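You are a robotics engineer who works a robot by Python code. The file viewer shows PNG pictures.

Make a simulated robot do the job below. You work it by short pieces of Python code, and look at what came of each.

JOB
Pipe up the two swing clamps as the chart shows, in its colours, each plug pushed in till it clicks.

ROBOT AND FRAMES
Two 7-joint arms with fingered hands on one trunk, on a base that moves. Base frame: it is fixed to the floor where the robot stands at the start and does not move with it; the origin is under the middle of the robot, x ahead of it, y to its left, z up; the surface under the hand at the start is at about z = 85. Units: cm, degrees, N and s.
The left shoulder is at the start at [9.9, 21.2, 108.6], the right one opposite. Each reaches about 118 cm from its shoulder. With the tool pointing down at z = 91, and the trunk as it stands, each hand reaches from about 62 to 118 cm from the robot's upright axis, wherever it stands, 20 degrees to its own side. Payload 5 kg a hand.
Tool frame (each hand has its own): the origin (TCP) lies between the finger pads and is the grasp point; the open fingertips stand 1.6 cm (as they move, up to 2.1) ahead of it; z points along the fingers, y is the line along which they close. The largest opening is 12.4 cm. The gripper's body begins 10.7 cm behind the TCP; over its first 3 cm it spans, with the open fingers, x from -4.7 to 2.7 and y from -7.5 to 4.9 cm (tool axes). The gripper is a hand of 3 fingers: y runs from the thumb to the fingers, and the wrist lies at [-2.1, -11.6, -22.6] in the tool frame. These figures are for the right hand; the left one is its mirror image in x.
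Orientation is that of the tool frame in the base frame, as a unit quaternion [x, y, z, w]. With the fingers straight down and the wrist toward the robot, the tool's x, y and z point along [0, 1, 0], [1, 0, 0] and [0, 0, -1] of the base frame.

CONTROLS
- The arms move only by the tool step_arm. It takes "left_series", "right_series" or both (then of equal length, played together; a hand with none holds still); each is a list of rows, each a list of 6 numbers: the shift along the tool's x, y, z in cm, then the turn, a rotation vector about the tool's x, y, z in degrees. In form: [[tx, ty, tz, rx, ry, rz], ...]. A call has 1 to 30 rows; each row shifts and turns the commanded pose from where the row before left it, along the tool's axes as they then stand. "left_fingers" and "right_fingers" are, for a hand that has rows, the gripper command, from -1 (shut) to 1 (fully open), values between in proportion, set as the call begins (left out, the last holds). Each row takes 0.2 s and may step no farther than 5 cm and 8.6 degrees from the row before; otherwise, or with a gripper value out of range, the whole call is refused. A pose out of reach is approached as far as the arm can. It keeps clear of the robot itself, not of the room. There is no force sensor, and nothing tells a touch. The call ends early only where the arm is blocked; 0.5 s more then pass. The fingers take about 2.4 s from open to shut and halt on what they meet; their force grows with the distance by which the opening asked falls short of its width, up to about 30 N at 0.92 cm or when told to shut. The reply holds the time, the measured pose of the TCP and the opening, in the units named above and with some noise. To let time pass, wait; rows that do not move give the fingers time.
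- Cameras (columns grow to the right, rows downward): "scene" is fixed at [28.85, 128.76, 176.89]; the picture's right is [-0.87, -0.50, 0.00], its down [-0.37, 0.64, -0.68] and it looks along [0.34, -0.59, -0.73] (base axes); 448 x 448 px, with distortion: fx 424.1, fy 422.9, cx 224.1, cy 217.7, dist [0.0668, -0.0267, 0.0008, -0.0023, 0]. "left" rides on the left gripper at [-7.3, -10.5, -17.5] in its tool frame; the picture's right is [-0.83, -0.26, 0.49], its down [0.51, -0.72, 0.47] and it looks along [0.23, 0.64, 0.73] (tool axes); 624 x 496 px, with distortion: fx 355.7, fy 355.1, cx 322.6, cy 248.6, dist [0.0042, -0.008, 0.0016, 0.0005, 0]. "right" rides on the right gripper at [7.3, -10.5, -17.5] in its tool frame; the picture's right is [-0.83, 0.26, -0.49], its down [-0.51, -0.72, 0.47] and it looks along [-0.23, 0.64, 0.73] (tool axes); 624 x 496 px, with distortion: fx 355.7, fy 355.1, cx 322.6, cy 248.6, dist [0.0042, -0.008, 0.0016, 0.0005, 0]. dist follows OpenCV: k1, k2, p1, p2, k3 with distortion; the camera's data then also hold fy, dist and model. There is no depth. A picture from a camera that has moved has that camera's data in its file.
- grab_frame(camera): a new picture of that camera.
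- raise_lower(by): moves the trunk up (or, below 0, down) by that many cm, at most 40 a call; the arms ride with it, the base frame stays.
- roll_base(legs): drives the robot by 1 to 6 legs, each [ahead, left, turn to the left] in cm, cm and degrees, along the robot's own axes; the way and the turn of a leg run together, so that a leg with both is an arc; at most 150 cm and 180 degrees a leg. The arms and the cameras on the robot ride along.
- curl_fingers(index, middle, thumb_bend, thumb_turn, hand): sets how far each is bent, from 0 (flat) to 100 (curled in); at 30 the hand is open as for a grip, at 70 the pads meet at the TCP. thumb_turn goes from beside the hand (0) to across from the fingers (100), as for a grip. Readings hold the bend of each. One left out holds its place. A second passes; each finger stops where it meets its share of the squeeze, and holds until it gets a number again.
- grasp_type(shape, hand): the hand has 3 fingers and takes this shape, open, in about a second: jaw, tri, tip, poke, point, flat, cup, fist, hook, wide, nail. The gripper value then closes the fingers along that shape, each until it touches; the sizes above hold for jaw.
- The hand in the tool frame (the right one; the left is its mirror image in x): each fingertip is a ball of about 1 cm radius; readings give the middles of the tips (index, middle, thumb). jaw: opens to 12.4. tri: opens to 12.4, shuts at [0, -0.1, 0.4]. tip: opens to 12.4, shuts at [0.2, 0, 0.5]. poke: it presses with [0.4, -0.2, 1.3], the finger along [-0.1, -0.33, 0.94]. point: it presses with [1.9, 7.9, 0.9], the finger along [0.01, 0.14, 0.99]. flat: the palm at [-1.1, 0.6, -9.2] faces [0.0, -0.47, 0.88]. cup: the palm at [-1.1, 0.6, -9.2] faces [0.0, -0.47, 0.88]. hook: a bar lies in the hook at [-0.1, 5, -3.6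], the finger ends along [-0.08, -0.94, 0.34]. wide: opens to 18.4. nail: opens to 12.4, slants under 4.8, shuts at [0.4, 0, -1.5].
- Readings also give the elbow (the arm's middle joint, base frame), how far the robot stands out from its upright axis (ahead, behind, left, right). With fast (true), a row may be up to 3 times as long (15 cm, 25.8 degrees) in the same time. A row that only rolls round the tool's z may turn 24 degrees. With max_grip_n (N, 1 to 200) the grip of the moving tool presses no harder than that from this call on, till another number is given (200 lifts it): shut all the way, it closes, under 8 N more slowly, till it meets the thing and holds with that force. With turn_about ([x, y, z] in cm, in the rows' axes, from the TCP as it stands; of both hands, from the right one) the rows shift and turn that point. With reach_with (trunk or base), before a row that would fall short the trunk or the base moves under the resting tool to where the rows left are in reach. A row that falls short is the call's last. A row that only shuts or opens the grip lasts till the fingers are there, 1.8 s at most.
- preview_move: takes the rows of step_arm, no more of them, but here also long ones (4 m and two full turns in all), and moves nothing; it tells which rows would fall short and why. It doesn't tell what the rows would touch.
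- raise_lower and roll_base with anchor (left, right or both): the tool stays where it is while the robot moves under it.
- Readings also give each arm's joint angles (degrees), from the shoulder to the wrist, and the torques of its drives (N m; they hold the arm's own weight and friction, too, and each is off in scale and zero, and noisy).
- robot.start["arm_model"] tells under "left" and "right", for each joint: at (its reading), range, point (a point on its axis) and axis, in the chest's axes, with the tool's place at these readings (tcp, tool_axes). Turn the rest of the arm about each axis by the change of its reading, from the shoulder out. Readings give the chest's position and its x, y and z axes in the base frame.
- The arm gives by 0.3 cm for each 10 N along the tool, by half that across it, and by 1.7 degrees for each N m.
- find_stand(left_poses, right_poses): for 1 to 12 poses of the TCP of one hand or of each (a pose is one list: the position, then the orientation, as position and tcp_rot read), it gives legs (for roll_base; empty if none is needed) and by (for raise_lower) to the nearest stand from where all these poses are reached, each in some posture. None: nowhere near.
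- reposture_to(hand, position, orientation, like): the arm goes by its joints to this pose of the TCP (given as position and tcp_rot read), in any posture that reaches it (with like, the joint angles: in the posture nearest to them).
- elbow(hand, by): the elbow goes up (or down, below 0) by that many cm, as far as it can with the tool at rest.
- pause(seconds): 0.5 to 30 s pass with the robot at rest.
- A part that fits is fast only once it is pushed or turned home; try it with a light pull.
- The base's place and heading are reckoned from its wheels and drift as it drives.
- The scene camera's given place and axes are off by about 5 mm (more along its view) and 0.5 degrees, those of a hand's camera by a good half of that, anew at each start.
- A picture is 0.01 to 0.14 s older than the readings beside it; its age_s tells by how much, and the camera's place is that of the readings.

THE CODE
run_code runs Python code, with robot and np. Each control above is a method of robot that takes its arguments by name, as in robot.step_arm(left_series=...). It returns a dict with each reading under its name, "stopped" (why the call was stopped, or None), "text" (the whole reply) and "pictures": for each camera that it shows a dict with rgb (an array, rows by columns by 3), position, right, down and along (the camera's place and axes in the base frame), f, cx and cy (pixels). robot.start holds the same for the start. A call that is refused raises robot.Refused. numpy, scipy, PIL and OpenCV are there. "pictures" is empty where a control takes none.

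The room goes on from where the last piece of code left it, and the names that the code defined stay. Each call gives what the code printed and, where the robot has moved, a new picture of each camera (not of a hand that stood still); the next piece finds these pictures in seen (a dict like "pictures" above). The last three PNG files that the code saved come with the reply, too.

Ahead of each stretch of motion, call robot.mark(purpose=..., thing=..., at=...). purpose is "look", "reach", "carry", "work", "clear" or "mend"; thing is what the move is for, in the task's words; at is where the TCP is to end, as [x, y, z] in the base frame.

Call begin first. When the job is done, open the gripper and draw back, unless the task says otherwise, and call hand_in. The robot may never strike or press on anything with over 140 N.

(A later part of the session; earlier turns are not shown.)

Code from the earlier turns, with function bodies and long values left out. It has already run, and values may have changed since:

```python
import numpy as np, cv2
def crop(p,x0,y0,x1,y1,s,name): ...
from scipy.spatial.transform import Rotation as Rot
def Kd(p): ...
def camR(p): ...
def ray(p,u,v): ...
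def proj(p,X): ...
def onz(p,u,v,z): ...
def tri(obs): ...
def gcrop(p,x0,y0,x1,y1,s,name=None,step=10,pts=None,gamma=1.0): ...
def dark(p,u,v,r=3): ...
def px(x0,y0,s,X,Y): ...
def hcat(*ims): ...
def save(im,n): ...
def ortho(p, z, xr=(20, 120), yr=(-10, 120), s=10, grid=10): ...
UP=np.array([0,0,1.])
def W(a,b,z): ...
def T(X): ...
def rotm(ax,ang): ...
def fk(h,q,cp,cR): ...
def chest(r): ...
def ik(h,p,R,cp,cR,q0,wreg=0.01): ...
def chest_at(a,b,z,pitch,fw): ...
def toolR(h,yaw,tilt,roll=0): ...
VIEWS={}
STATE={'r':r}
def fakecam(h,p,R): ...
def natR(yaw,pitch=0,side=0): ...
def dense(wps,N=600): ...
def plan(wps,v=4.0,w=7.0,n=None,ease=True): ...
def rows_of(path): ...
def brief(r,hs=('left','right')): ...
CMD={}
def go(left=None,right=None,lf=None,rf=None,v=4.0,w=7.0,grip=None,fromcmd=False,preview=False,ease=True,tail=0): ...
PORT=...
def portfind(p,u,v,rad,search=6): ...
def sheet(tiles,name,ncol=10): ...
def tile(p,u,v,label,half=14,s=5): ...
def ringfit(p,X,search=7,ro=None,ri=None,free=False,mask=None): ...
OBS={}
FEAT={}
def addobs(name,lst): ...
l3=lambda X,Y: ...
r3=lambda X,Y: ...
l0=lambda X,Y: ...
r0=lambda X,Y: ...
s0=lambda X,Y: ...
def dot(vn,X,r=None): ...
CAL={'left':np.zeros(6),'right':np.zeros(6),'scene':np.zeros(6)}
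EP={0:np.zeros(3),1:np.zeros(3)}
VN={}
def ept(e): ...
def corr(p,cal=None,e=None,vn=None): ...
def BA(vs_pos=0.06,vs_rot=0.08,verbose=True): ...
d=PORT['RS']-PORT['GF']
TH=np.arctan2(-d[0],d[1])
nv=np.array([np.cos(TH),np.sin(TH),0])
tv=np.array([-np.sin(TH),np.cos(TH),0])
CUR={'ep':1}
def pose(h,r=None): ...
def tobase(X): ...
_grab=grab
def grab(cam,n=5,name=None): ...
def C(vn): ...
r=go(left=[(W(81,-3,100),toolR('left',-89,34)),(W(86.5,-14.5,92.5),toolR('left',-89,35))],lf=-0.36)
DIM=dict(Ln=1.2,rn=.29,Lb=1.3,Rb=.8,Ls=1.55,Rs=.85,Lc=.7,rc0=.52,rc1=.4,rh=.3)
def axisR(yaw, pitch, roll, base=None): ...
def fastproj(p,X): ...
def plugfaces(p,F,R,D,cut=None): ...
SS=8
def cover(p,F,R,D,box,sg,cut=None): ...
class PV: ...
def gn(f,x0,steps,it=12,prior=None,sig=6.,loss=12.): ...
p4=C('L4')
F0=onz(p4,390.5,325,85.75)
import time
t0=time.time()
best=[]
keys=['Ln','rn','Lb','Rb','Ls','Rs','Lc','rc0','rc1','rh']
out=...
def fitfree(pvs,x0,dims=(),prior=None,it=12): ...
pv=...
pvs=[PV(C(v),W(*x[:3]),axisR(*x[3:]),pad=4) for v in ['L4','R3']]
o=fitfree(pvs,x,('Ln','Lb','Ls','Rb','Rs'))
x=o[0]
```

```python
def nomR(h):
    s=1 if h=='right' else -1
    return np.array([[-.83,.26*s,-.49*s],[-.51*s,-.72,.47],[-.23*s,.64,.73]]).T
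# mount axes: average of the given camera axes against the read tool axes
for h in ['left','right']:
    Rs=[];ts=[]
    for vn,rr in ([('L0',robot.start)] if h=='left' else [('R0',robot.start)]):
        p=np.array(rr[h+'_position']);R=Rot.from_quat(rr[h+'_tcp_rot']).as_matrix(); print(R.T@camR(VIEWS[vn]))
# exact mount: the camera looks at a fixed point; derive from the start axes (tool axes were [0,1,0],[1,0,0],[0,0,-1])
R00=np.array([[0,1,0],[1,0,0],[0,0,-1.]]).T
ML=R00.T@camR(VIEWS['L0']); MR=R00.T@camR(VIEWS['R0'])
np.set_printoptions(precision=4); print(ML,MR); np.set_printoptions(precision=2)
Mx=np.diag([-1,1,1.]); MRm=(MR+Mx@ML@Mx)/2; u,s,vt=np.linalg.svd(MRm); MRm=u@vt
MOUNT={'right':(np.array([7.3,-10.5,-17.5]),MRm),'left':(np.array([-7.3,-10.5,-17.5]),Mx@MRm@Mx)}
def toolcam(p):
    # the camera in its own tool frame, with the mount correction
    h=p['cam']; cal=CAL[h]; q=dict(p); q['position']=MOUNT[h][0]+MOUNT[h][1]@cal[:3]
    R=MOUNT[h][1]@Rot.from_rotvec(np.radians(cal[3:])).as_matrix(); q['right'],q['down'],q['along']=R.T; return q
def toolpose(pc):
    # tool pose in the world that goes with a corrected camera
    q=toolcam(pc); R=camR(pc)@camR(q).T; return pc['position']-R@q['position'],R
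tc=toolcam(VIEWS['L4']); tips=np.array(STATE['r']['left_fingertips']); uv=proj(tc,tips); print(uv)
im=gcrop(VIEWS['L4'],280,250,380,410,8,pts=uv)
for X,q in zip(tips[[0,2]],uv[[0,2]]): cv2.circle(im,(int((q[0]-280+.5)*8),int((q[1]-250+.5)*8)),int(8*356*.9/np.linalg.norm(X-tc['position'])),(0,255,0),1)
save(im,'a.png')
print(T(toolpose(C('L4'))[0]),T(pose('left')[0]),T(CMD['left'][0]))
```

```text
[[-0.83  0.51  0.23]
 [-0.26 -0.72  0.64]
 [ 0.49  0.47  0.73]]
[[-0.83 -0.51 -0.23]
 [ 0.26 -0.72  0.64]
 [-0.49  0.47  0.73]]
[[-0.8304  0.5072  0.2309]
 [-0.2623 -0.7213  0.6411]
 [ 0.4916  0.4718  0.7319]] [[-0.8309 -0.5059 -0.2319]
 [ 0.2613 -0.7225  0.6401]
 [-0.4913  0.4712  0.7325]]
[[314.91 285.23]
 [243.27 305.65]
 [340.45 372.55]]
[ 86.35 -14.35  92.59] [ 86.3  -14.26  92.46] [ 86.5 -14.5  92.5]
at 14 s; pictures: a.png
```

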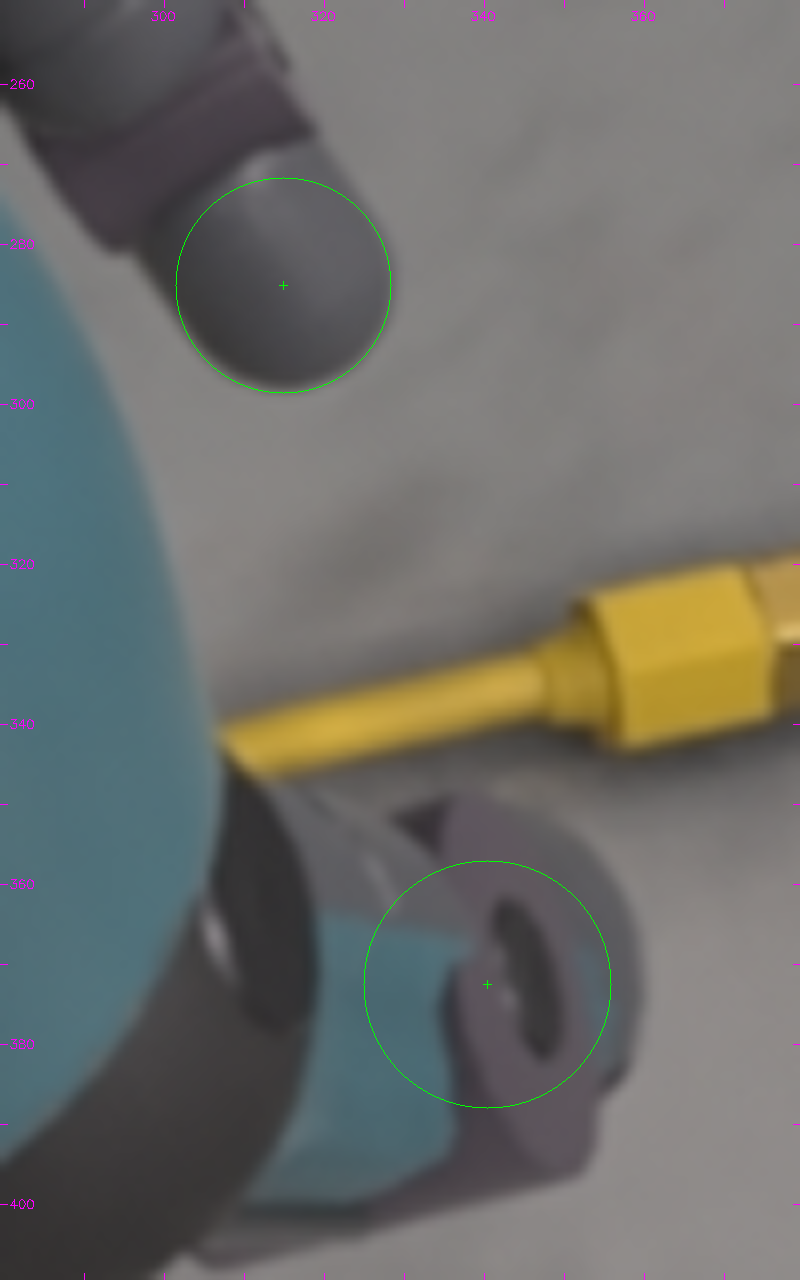

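```python
DIM.update(Ln=1.5,rn=.3,Lb=1.4,Rb=.79,Ls=1.6,Rs=.81,Lc=.6,rc0=.49,rc1=.37)
def rpose(h,r=None):
    r=r or STATE['r']; Re,te=ept(EP[CUR['ep']])
    return Re@np.array(r[h+'_position'],float)+te, Re@Rot.from_quat(r[h+'_tcp_rot']).as_matrix()
def pose(h): return toolpose(corr(grab(h,1)))
PINCH={'left':np.array([-.08,0,.5]),'right':np.array([.1,0,.5])}
def grasp_pose(h,Ft,yaw,tilt,back=2.05,zp=86.02):
    R=toolR(h,yaw,tilt); d=axisR(yaw,0,0)[:,0]; P_=W(Ft[0],Ft[1],zp)-back*d
    return P_-R@PINCH[h],R
pg,Rg=grasp_pose('left',(88.62,-21.05),-89.2,35); print(T(pg))
r=go(left=[(pg+W(-.1,.5,2.0),Rg),(pg,Rg)],v=2.0,tail=1)
brief(r,['left']); grab('left',6,'L5'); grab('right',6,'R5')
save(hcat(gcrop(VIEWS['L5'],260,250,400,410,5),gcrop(VIEWS['R5'],180,150,300,280,6)),'a.png')
```

```text
[ 88.59 -18.65  86.38]
left 8 rows; off [-0.07 -0.01  0.17] [-0.17  0.12  0.09]
t 15.6 stopped None base [7.97, -10.22, 13.0]
  left T [ 88.51 -18.79  86.65] w 4.13 tips [[-0.1, 2.94, 0.55], [1.34, -0.44, -5.56], [-0.07, -3.04, 0.23]] q [50.4, 15.0, -39.5, 77.5, 35.7, -50.2, 46.6] elb [ 39.  19. 100.]
at 16 s; pictures: scene, left, a.png
```

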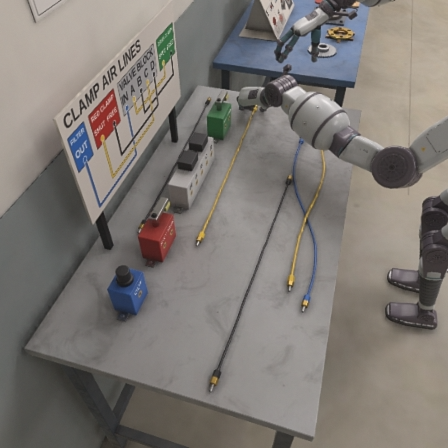

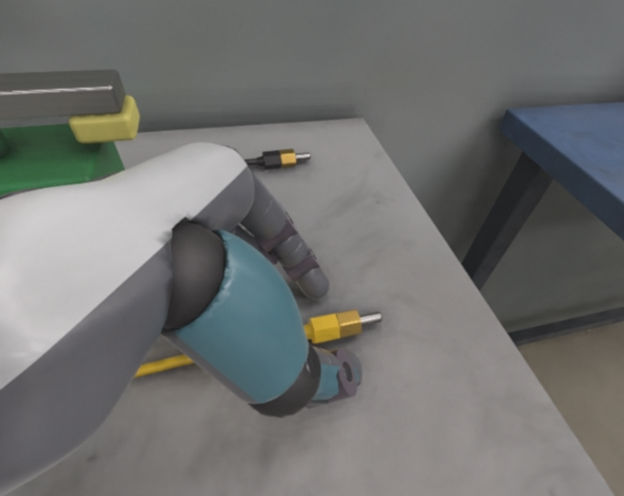

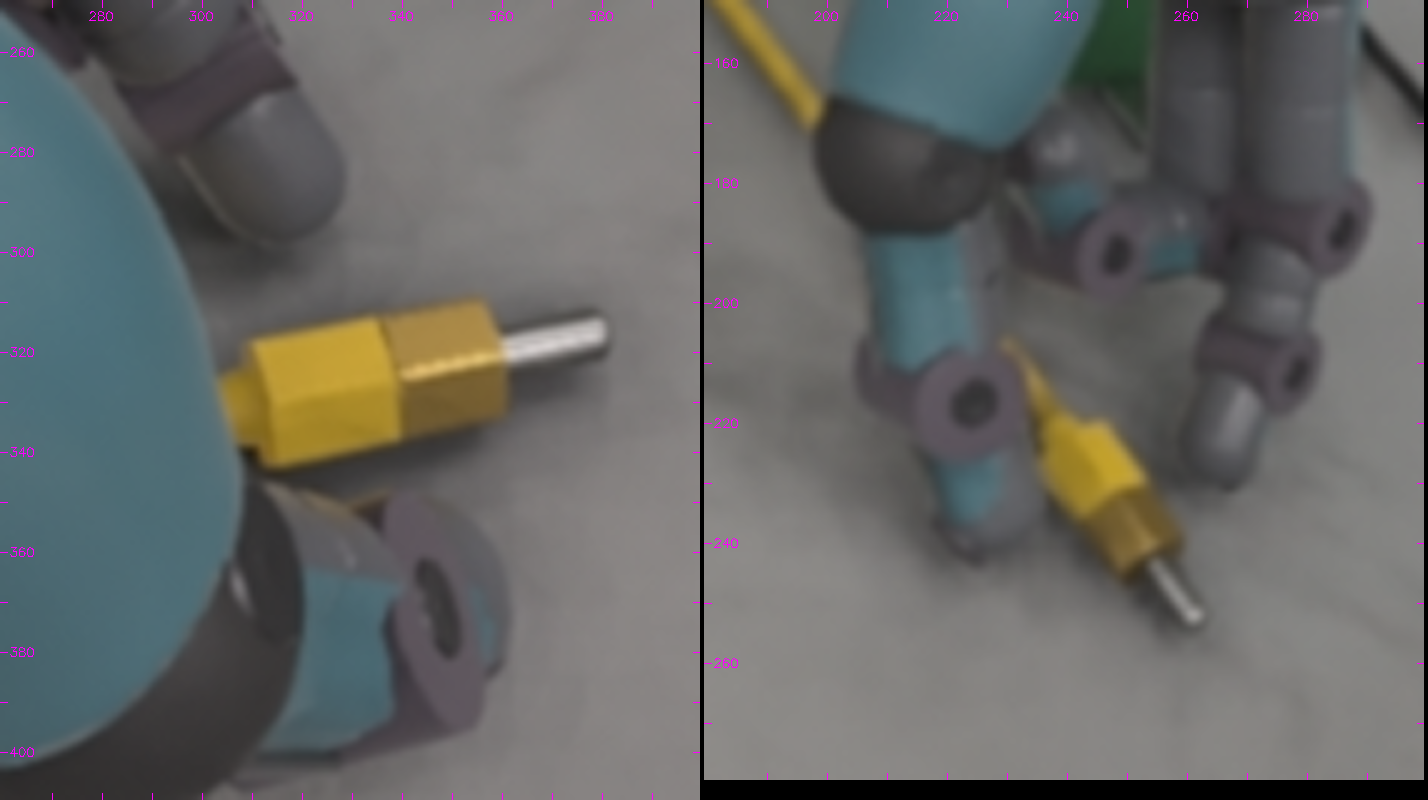

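```python
def fingers(h,val,grip=None,n=1):
    kw={h+'_series':[[0]*6]*n,h+'_fingers':val}
    if grip: kw['max_grip_n']=grip
    r=robot.step_arm(**kw); STATE['r']=r; brief(r,[h]); return r
r=fingers('left',-1)
print(r['left_bend'],T(pose('left')[0]))
grab('left',6,'L6'); grab('right',6,'R6')
save(hcat(gcrop(VIEWS['L6'],260,250,400,410,5),gcrop(VIEWS['R6'],180,150,300,280,6)),'a.png')
```

```text
t 16.4 stopped None base [7.98, -10.22, 13.0]
  left T [ 88.43 -18.71  86.54] w 3.11 tips [[-0.16, 2.24, 0.52], [1.34, -0.44, -5.56], [-0.24, -2.96, 0.43]] q [50.5, 15.0, -39.5, 77.5, 35.8, -50.4, 46.7] elb [ 39.  19. 100.]
[60.0, 93.0, 59.0, 100.0] [ 88.51 -18.6   86.65]
at 17 s; pictures: scene, left, a.png
```

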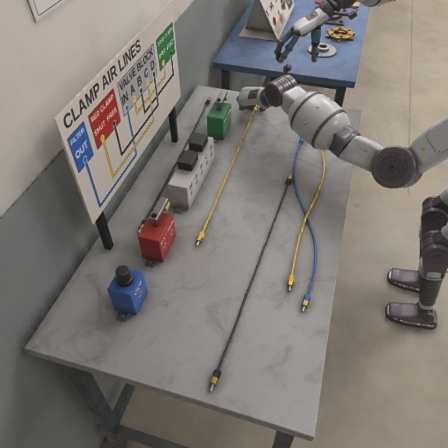

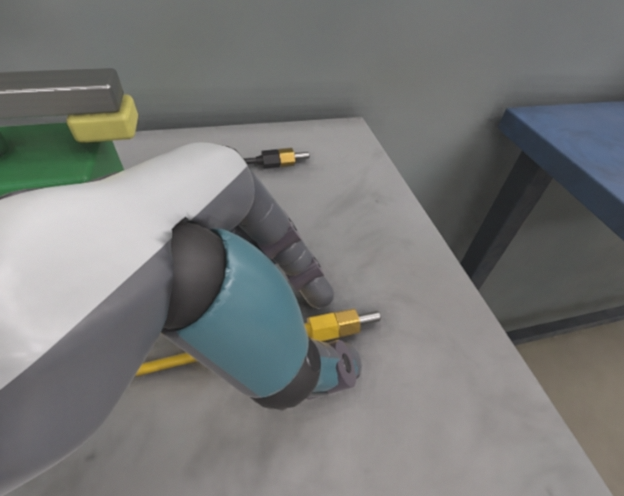

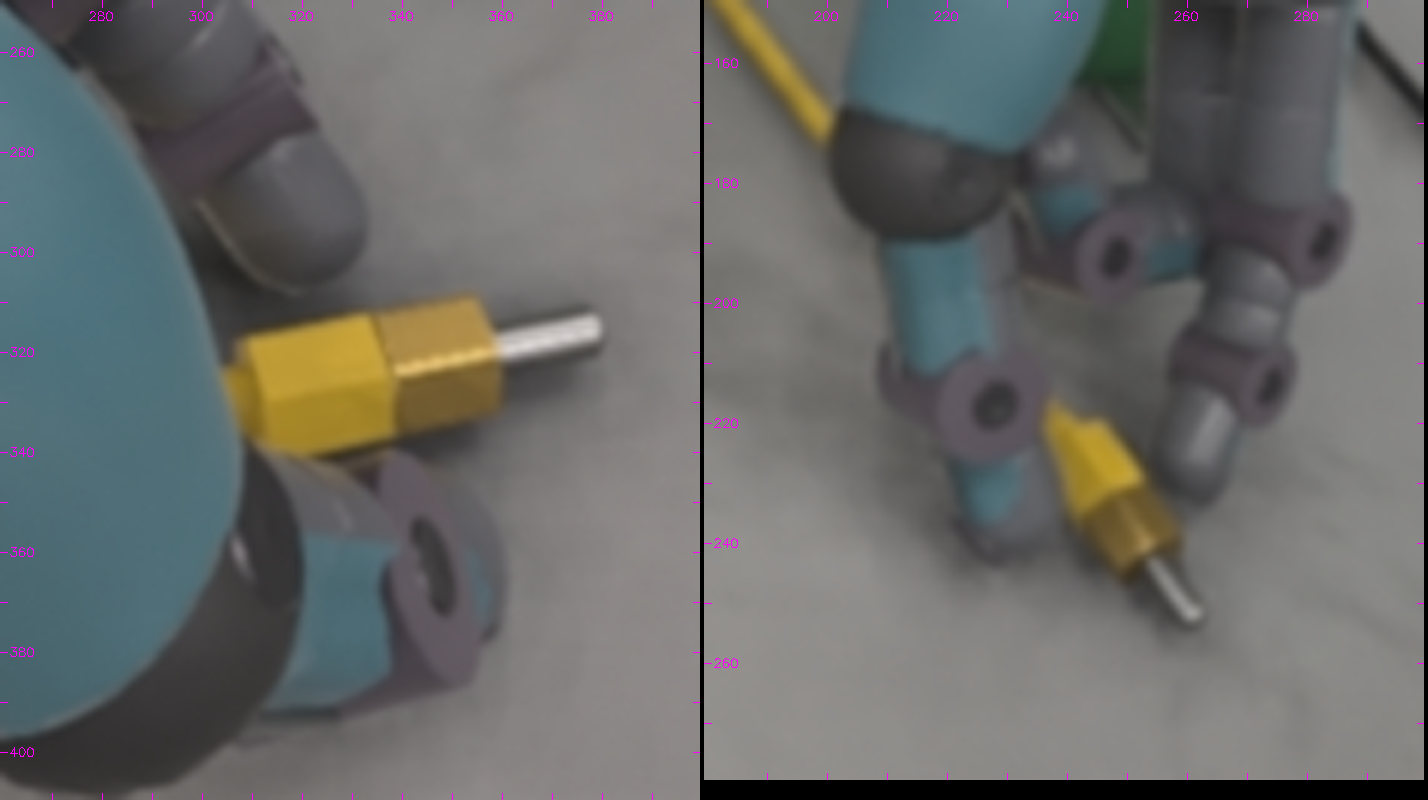

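```python
def rel(h,dT,rot=(0,0,0),n=1,tail=0,f=None,grip=None,about=None,show=True):
    p,R=pose(h); t=R.T@W(*dT)/n; rv=R.T@W(*rot)/n
    rows=[]; Rk=np.eye(3)
    for i in range(n):
        rows.append([float(x) for x in np.r_[Rk.T@t,rv]]); Rk=Rk@Rot.from_rotvec(np.radians(rv)).as_matrix()
    kw={h+'_series':rows+[[0.]*6]*tail}
    if f is not None: kw[h+'_fingers']=f
    if grip: kw['max_grip_n']=grip
    if about is not None: kw['turn_about']=[float(x) for x in about]
    r=robot.step_arm(**kw); STATE['r']=r; p2,R2=pose(h)
    if show: print('t',r['time_s'],r['stopped'],'moved',T(p2-p),'turn',T(np.degrees(Rot.from_matrix(R2@R.T).as_rotvec())),'now',T(p2),'w',r[h+'_gripper_width'],'tips',r[h+'_fingertips'][0],r[h+'_fingertips'][2])
    return r
r=rel('left',(0.05,0,.3),tail=4,f=-1)
print(r['left_bend'])
grab('left',6,'L6'); grab('right',6,'R6')
save(hcat(gcrop(VIEWS['L6'],260,250,400,410,5),gcrop(VIEWS['R6'],180,150,300,280,6)),'a.png')
```

```text
t 18.0 None moved [ 0.09 -0.07  0.07] turn [-0.09 -0.3   0.22] now [ 88.61 -18.7   86.68] w 0.34 tips [-0.34, 0.99, 0.66] [-0.21, -1.77, 0.48]
[67.0, 95.0, 66.0, 100.0]
at 18 s; pictures: scene, left, a.png
```

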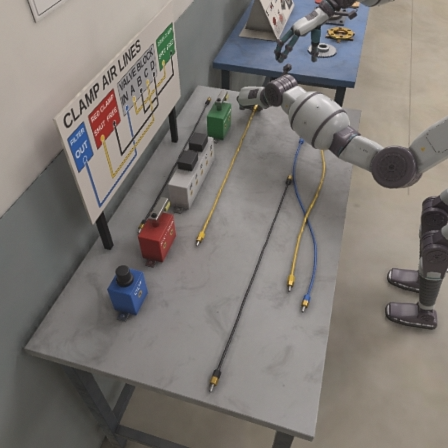

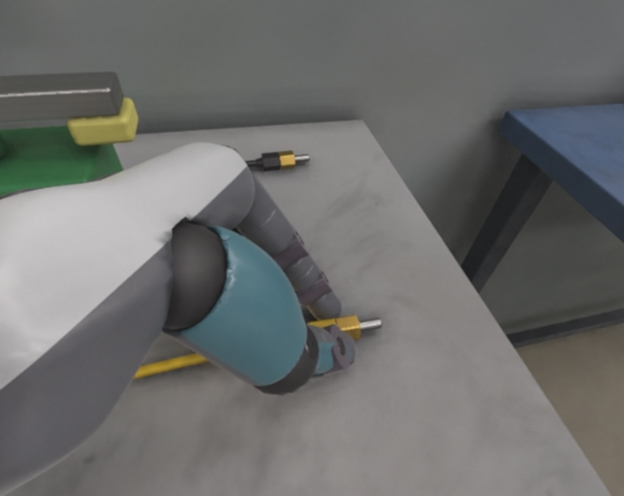

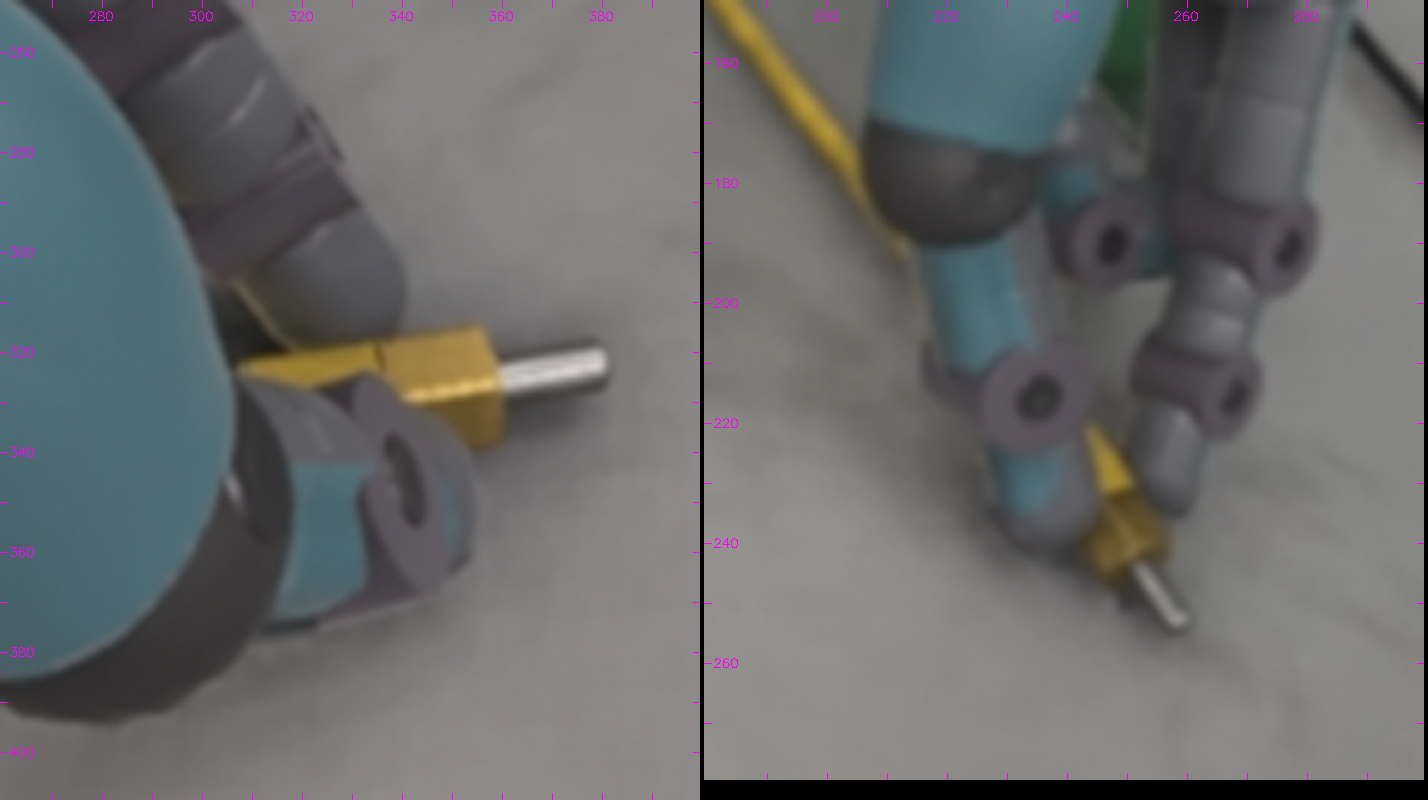

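```python
def polymask(p,polys):
    m=np.ones(p['rgb'].shape[:2],np.uint8)
    for q in polys: cv2.fillPoly(m,[np.round(np.array(q)).astype(np.int32)],0)
    return m.astype(bool)
z5=lambda X,Y:px(260,250,5,X,Y)
# before the grip
p5=C('L5'); x=np.array([88.6,-21.05,85.85,-89.3,0,7])
m5=polymask(p5,[[z5(0,0),z5(200,0),z5(235,380),z5(255,475),z5(420,478),z5(520,560),z5(520,800),z5(0,800)]])
pv=PV(p5,W(*x[:3]),axisR(*x[3:]),mask=m5,pad=4)
o=fitfree([pv],x,('Ln','Lb','Ls','Rb','Rs','rn'),prior=lambda x:np.array([(x[2]-85.87)/.001,x[4]/.5])); print('L5',o); x5=o[0]
DIM.update(zip(('Ln','Lb','Ls','Rb','Rs','rn'),x5[6:]))
ims=[pv.show(W(*x5[:3]),axisR(*x5[3:6]),k=4)]
p6=C('L6')
m6=polymask(p6,[[z5(0,0),z5(420,0),z5(420,315),z5(380,333),z5(250,350),z5(250,368),z5(375,362),z5(410,392),z5(460,435),z5(490,500),z5(490,800),z5(0,800)]])
x=x5[:6]+[-.35,0,0,0,0,0]; pv=PV(p6,W(*x[:3]),axisR(*x[3:]),mask=m6,pad=4,smin=-2.6)
o=fitfree([pv],x,prior=lambda x:np.array([(x[2]-85.87)/.001,x[4]/.5])); print('L6',o); x6=o[0]
ims.append(pv.show(W(*x6[:3]),axisR(*x6[3:6]),k=4))
def vcat(*ims):
    Wd=max(i.shape[1] for i in ims); return np.vstack([np.pad(i,((0,4),(0,Wd-i.shape[1]),(0,0))) for i in ims])
save(vcat(*ims),'a.png')
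pt,Rt=toolpose(p6); tips=np.array(r['left_fingertips'])[[0,2]]@Rt.T+pt
print('tips rel F (axis,left,up)',(tips-W(*x6[:3]))@axisR(x6[3],x6[4],0))
```

```text
L5 (array([ 88.51, -20.95,  85.87, -89.67,  -0.76,   9.81,   1.5 ,   1.36,   1.55,   0.82,   0.86,   0.3 ]), np.float64(3262.2738032623747), array([0.  , 0.  , 0.  , 0.11, 0.19, 0.2 , 0.01, 0.01, 0.  , 0.  , 0.  , 0.  ]), np.float64(5.328469594760509))
L6 (array([ 88.17, -20.88,  85.87, -91.51,  -0.56,   1.08]), np.float64(3569.1991812173433), array([0.  , 0.  , 0.  , 0.14, 0.22, 0.17]), np.float64(8.168460073766024))
tips rel F (axis,left,up) [[-1.58  1.41  0.45]
 [-1.66 -1.36  0.52]]
at 18 s; pictures: a.png
```

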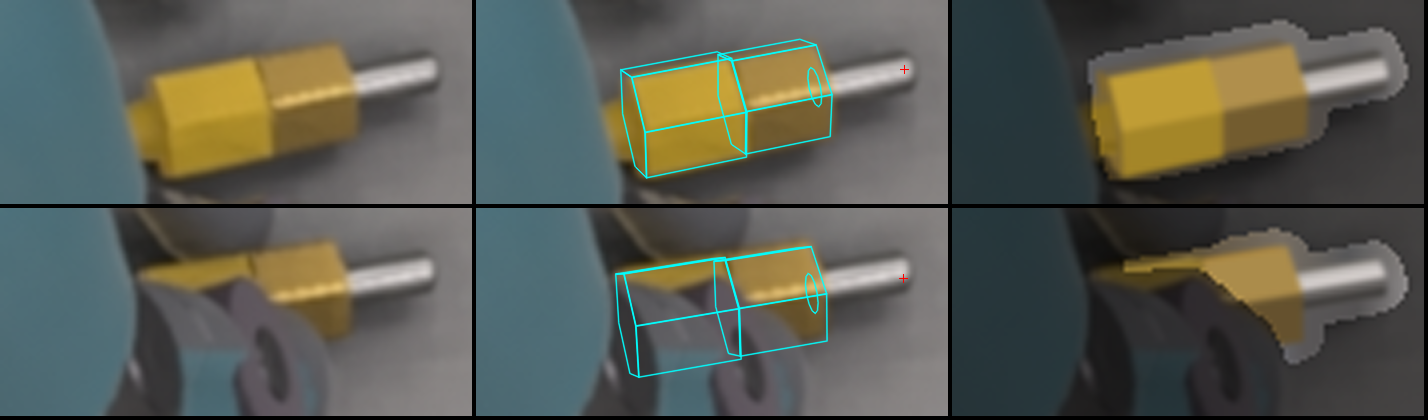

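```python
ims=[]
for ln,rn in [('L5','R5'),('L6','R6')]:
    pl=C(ln); pr=C(rn); pt,Rt=toolpose(pl); tips=np.array(VIEWS[ln]['r']['left_fingertips'])[[0,2]]@Rt.T+pt
    print(ln,T(tips))
    uv=proj(pr,tips); im=gcrop(pr,205,200,285,265,9,pts=uv)
    for X,q,rad in zip(tips,uv,(.9,1.1)): cv2.circle(im,(int((q[0]-205+.5)*9),int((q[1]-200+.5)*9)),int(9*356*rad/((X-pr['position'])@pr['along'])),(0,255,0),1)
    ims.append(im)
save(hcat(*ims),'a.png')
save(hcat(gcrop(C('L5'),310,295,390,360,9),gcrop(C('L6'),310,295,390,360,9)),'b.png')
```

```text
L5 [[ 91.46 -19.02  86.16]
 [ 85.48 -18.9   86.42]]
L6 [[ 89.62 -19.34  86.34]
 [ 86.85 -19.19  86.41]]
at 18 s; pictures: a.png, b.png
```

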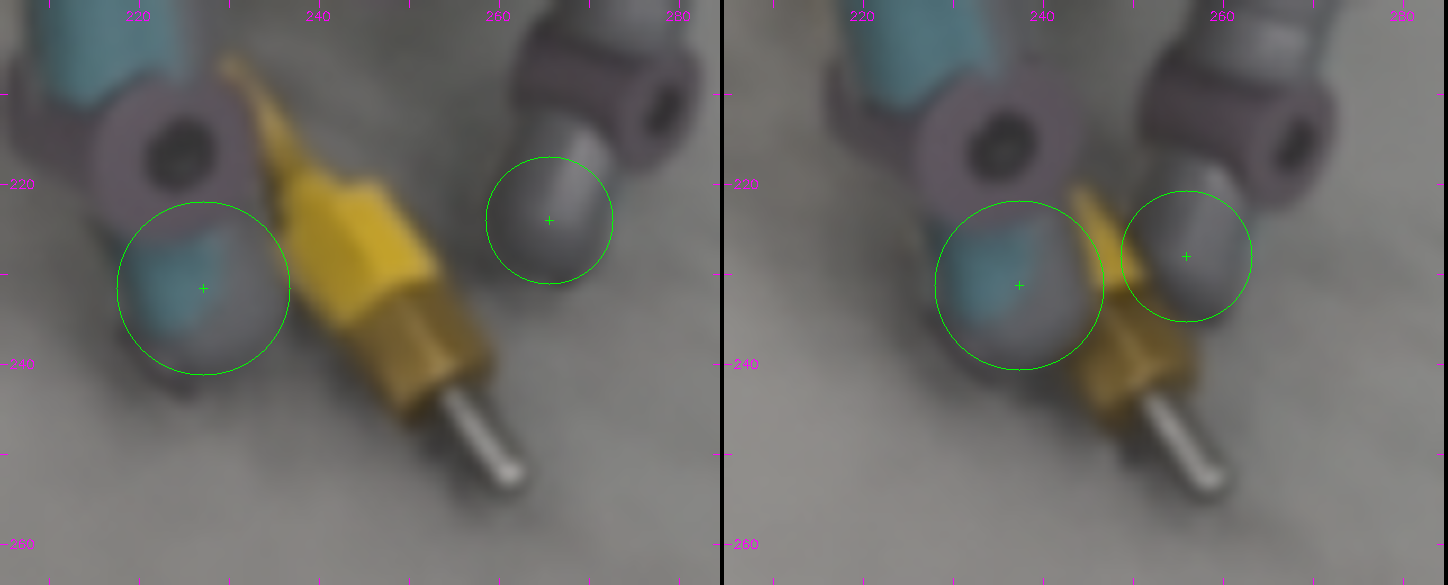

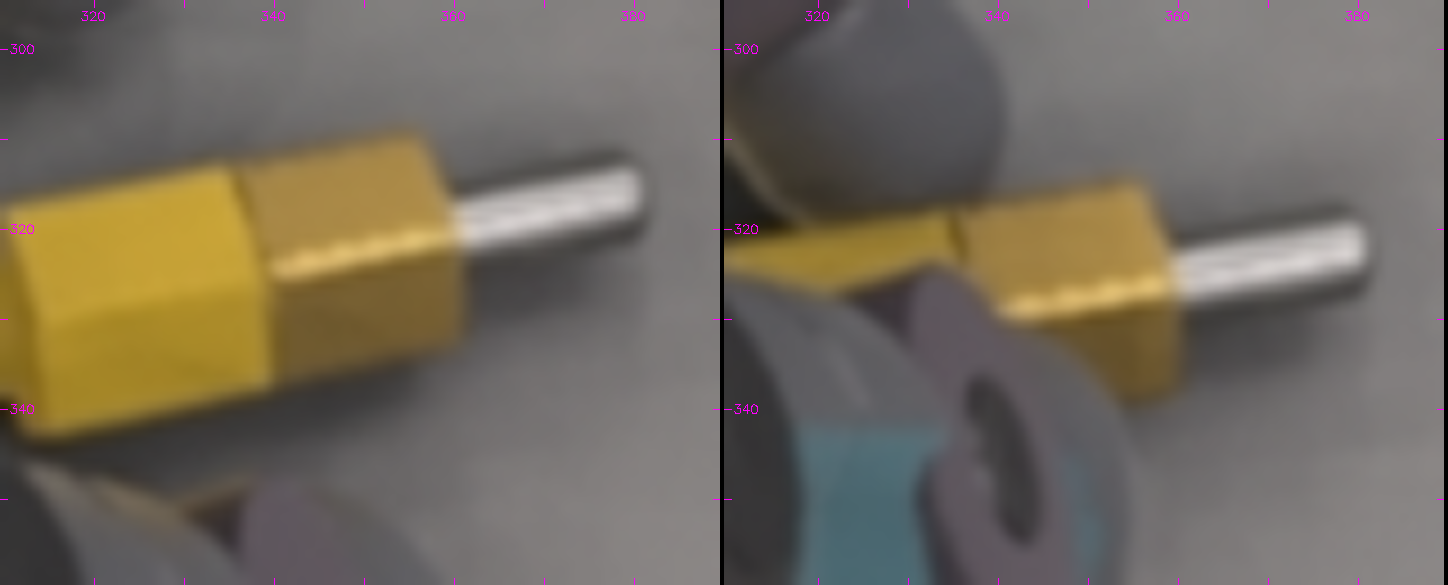

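```python
rr9=lambda X,Y:px(205,200,9,X,Y); ll9=lambda X,Y:px(310,295,9,X,Y)
for ln,rn,a,b in [('L5','R5',ll9(640,190),rr9(510,476)),('L6','R6',ll9(1365-724,245),rr9(1209-724,480))]:
    X,e=tri([(C(ln),*a),(C(rn),*b)]); print(ln,'nipple',T(X),e)
X,e=tri([(C('L5'),*z5(497,668)),(C('R5'),*rr9(188,398))]); pt,Rt=toolpose(C('L5')); print('nail',T(X),e,Rt.T@(X-pt),VIEWS['L5']['r']['left_fingertips'][2])
# plug K2 seen from two heights gives the lying height
save(hcat(gcrop(C('L4'),290,170,350,210,10),gcrop(C('L5'),255,140,320,180,10)),'a.png')
cp,cR=chest(STATE['r'])
for nme,p,R in [('pick',W(88.2,-18.6,86.4),toolR('left',-90,55,3)),('GS',W(92,-.5,89.8),toolR('left',0,55,3))]:
    q,e,mg,pts=ik('left',p,R,cp,cR,np.array(STATE['r']['left_joint angles'])); print(nme,np.round(q),'err %.1f marg %.0f'%(e,mg),'elbow',np.round(T(pts[3])),'wrist',np.round(T(pts[5])))
```

```text
L5 nipple [ 88.34 -22.49  86.  ] [array([-0.2,  1.2]), array([ 0.6, -0.2])]
L6 nipple [ 88.1  -22.43  85.97] [array([-0.2,  1.6]), array([ 0.8, -0.2])]
nail [ 84.84 -19.93  85.67] [array([ 0.2, -1.1]), array([-0.5,  0. ])] [-0.47 -3.69  1.43] [-0.07, -3.04, 0.23]
pick [ 49.  18. -40.  73.  63. -36.  37.] err 0.0 marg 41 elbow [38. 22. 99.] wrist [77.  1. 98.]
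GS [ 40.  -1. -24.  80. -45. -78. 135.] err 0.0 marg 22 elbow [33.  7. 94.] wrist [ 72. -11. 102.]
at 18 s; pictures: a.png
```

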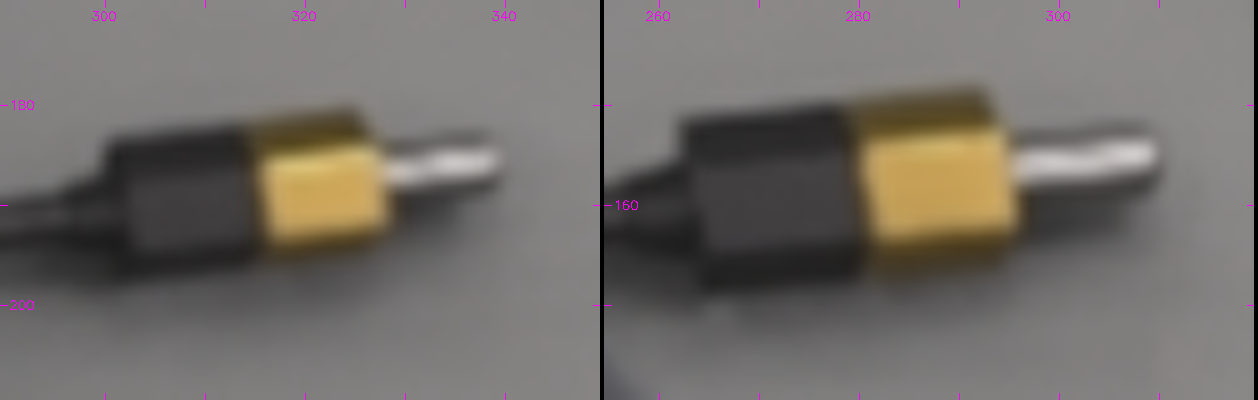

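```python
robot.mark(purpose='carry',thing='yellow plug to SHUT of the green clamp',at=tobase(W(91,-.5,89.9)))
r=rel('left',(-.3,0,1.5),n=3,tail=1)
grab('left',6,'L7'); grab('right',6,'R7')
save(vcat(hcat(gcrop(C('L6'),310,295,390,360,9),gcrop(C('L7'),310,295,390,360,9)),hcat(gcrop(C('R6'),205,200,285,265,9),gcrop(C('R7'),205,190,285,255,9))),'a.png')
```

```text
t 19.3 None moved [-0.37 -0.07  1.35] turn [ 0.12 -0.01 -0.6 ] now [ 88.25 -18.78  88.04] w 0.0 tips [-0.33, 0.75, 0.53] [0.1, -1.11, 0.39]
at 19 s; pictures: scene, left, a.png
```

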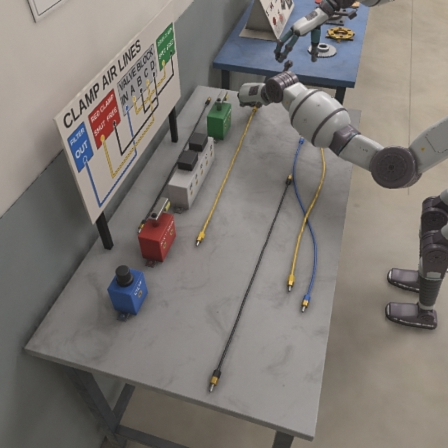

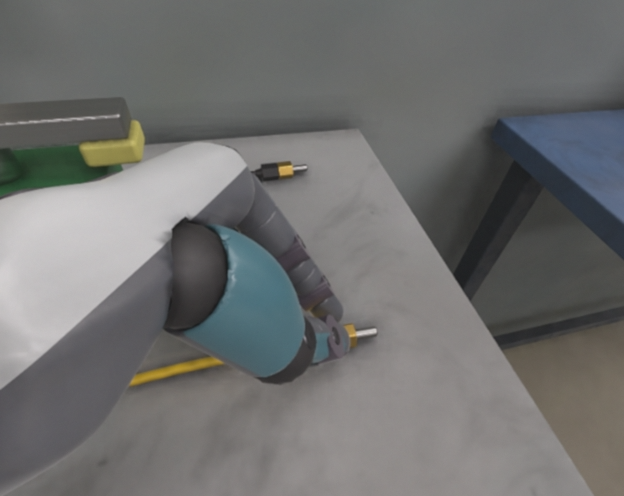

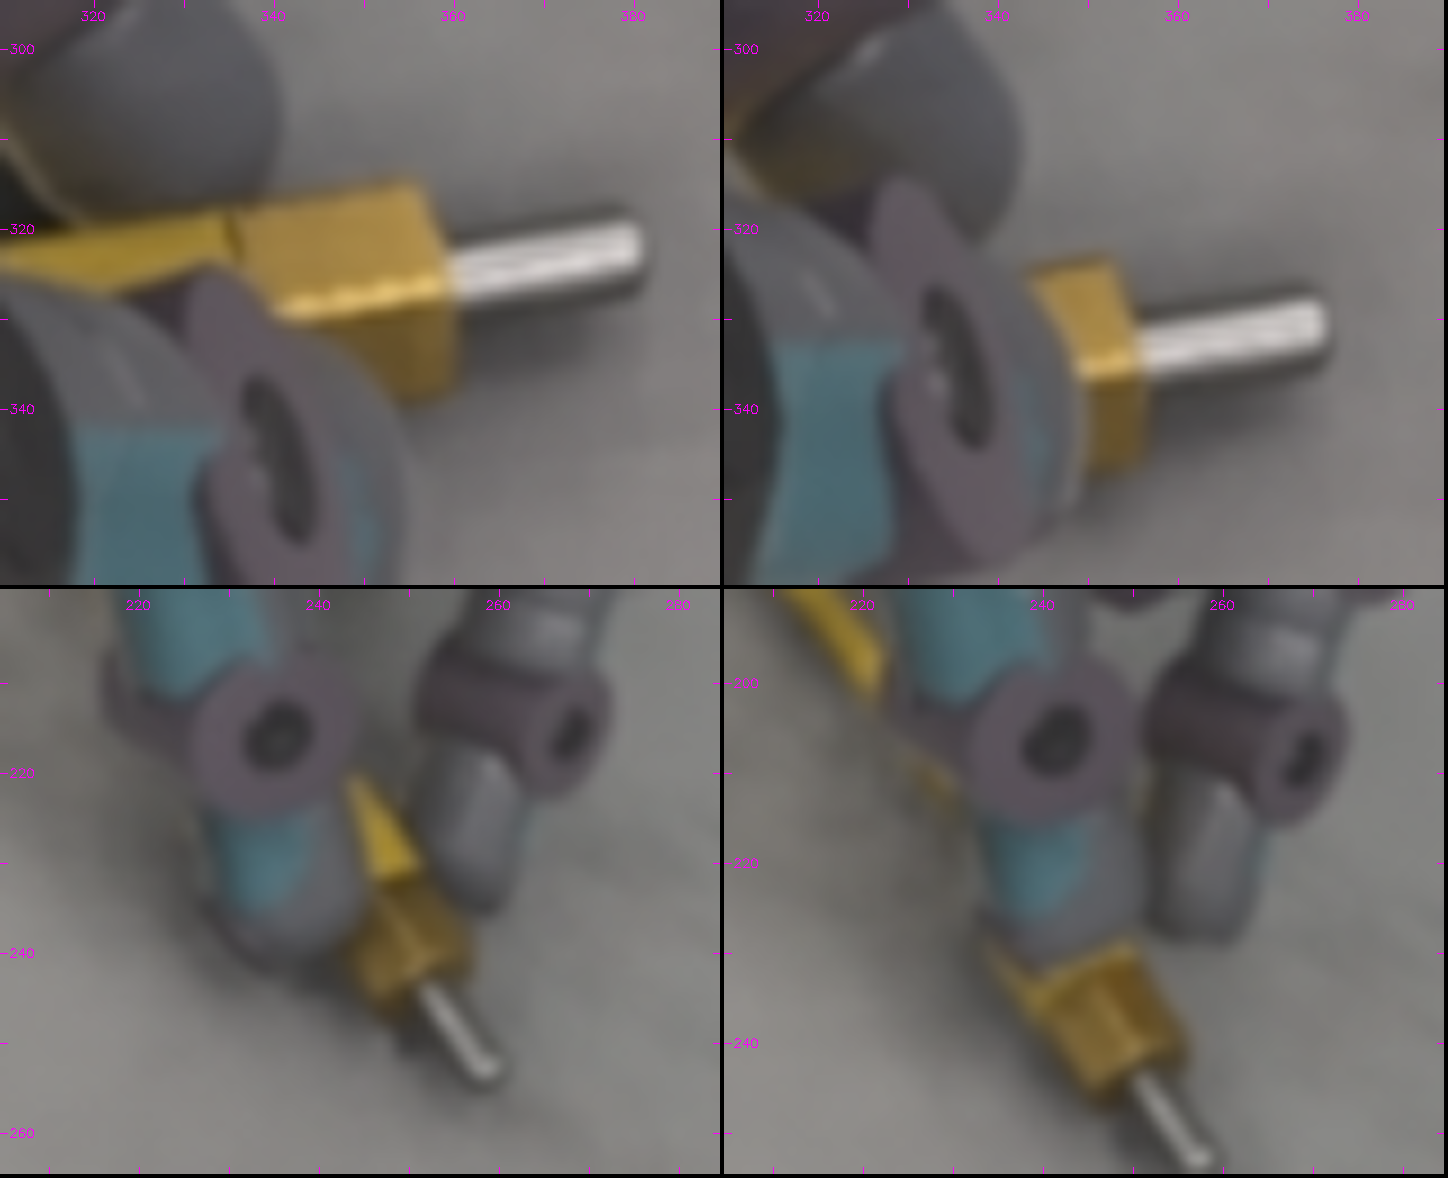

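```python
robot.mark(purpose='mend',thing='right plug of the rear yellow hose',at=tobase(W(88.2,-18.8,86.0)))
r=robot.grasp_type(shape='nail',hand='left'); STATE['r']=r; brief(r,['left']); print(r['left_bend'])
r=fingers('left',-0.55); print(r['left_bend'])
grab('left',6,'L8'); grab('right',6,'R8')
save(hcat(gcrop(VIEWS['L8'],240,230,400,420,4),gcrop(VIEWS['R8'],180,140,310,270,6)),'a.png')
```

```text
t 20.2 stopped None base [7.98, -10.22, 13.0]
  left T [ 88.23 -18.67  87.94] w 11.41 tips [[-0.08, 6.37, 0.52], [1.28, -0.41, -5.77], [-0.06, -6.65, 0.43]] q [50.6, 15.4, -39.2, 79.4, 35.7, -51.7, 47.1] elb [ 39.  19. 100.]
[33.0, 93.0, 32.0, 98.0]
t 22.6 stopped None base [7.98, -10.22, 13.0]
  left T [ 88.22 -18.67  87.92] w 2.9 tips [[-0.41, 2.23, -1.53], [1.28, -0.41, -5.77], [-0.26, -2.51, -1.62]] q [50.6, 15.4, -39.2, 79.3, 35.7, -51.7, 47.1] elb [ 39.  19. 100.]
[72.0, 93.0, 50.0, 100.0]
at 23 s; pictures: scene, left, a.png
```

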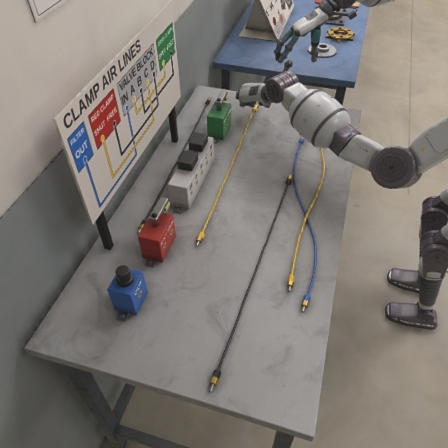

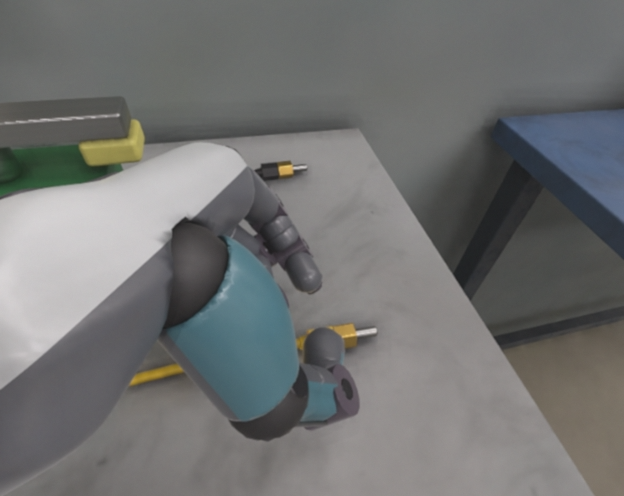

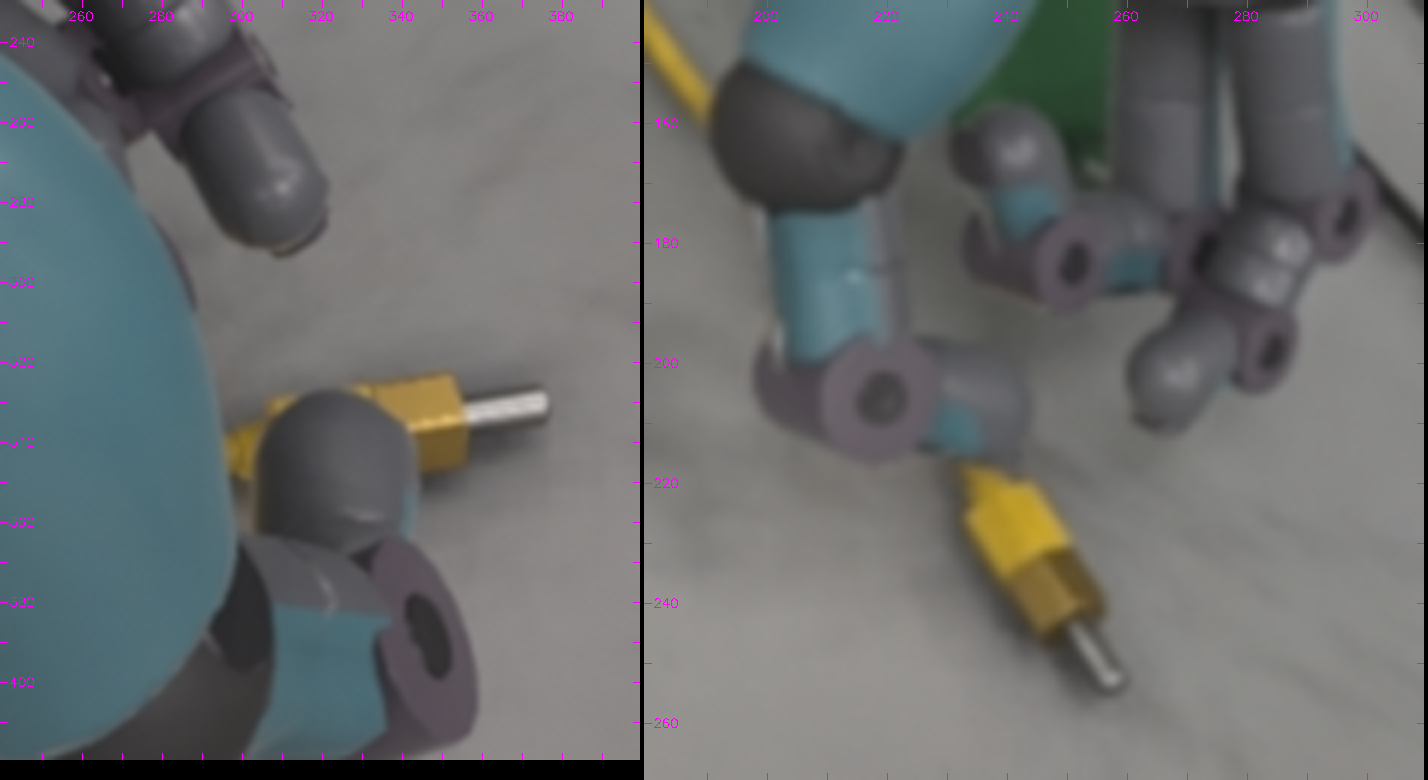

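```python
pl,pr=C('L8'),C('R8'); pt,Rt=toolpose(pl)
def onplane(p,uv,pt,Rt,x):
    o,d=ray(p,*uv); o=Rt.T@(o-pt); d=Rt.T@d; return o+d*(x-o[0])/d[0]
r8=lambda X,Y:px(180,140,6,X-644,Y); l8=lambda X,Y:px(240,230,4,X,Y)
X,e=tri([(pl,*l8(430,636)),(pr,*r8(882,398))]); print('thumb disc',Rt.T@(X-pt),e)
for nme,uv,x in [('idx DIP',r8(1273,352),-1.5),('idx PIP',r8(1347,215),-1.5),('mid DIP',r8(1076,263),.2),('mid PIP',r8(1208,250),.2),('idx nail',r8(1140,428),-.4),('idx nail2',r8(1165,433),-.8),('th nail',r8(1015,460),-.6)]:
    print(nme,onplane(pr,uv,pt,Rt,x))
tips=np.array(r['left_fingertips'])@Rt.T+pt
m=polymask(pl,[[l8(0,0),l8(200,0),l8(255,430),l8(290,390),l8(350,383),l8(400,405),l8(425,460),l8(425,540),l8(480,600),l8(480,760),l8(0,760)]])
print(T(onz(pl,*l8(547,404),85.85)), tri([(pl,*l8(547,404)),(pr,*r8(1112,680))]))
save(hcat(gcrop(pl,280,250,390,380,7,pts=proj(pl,tips)),gcrop(pr,205,160,305,260,8,pts=proj(pr,tips))),'a.png')
```

```text
thumb disc [-1.2  -5.13 -2.46] [array([-0.2,  0.8]), array([ 0.4, -0. ])]
idx DIP [-1.5   4.04 -2.01]
idx PIP [-1.5   6.01 -4.58]
mid DIP [ 0.2   0.33 -3.87]
mid PIP [ 0.2   3.82 -3.76]
idx nail [-0.4   1.52 -0.59]
idx nail2 [-0.8   1.81 -0.54]
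th nail [-0.6  -1.79 -0.6 ]
[ 87.98 -22.59  85.85] (array([90.67, -0.98, 86.04]), [array([-0.1,  0.6]), array([ 0.4, -0.1])])
at 23 s; pictures: a.png
```

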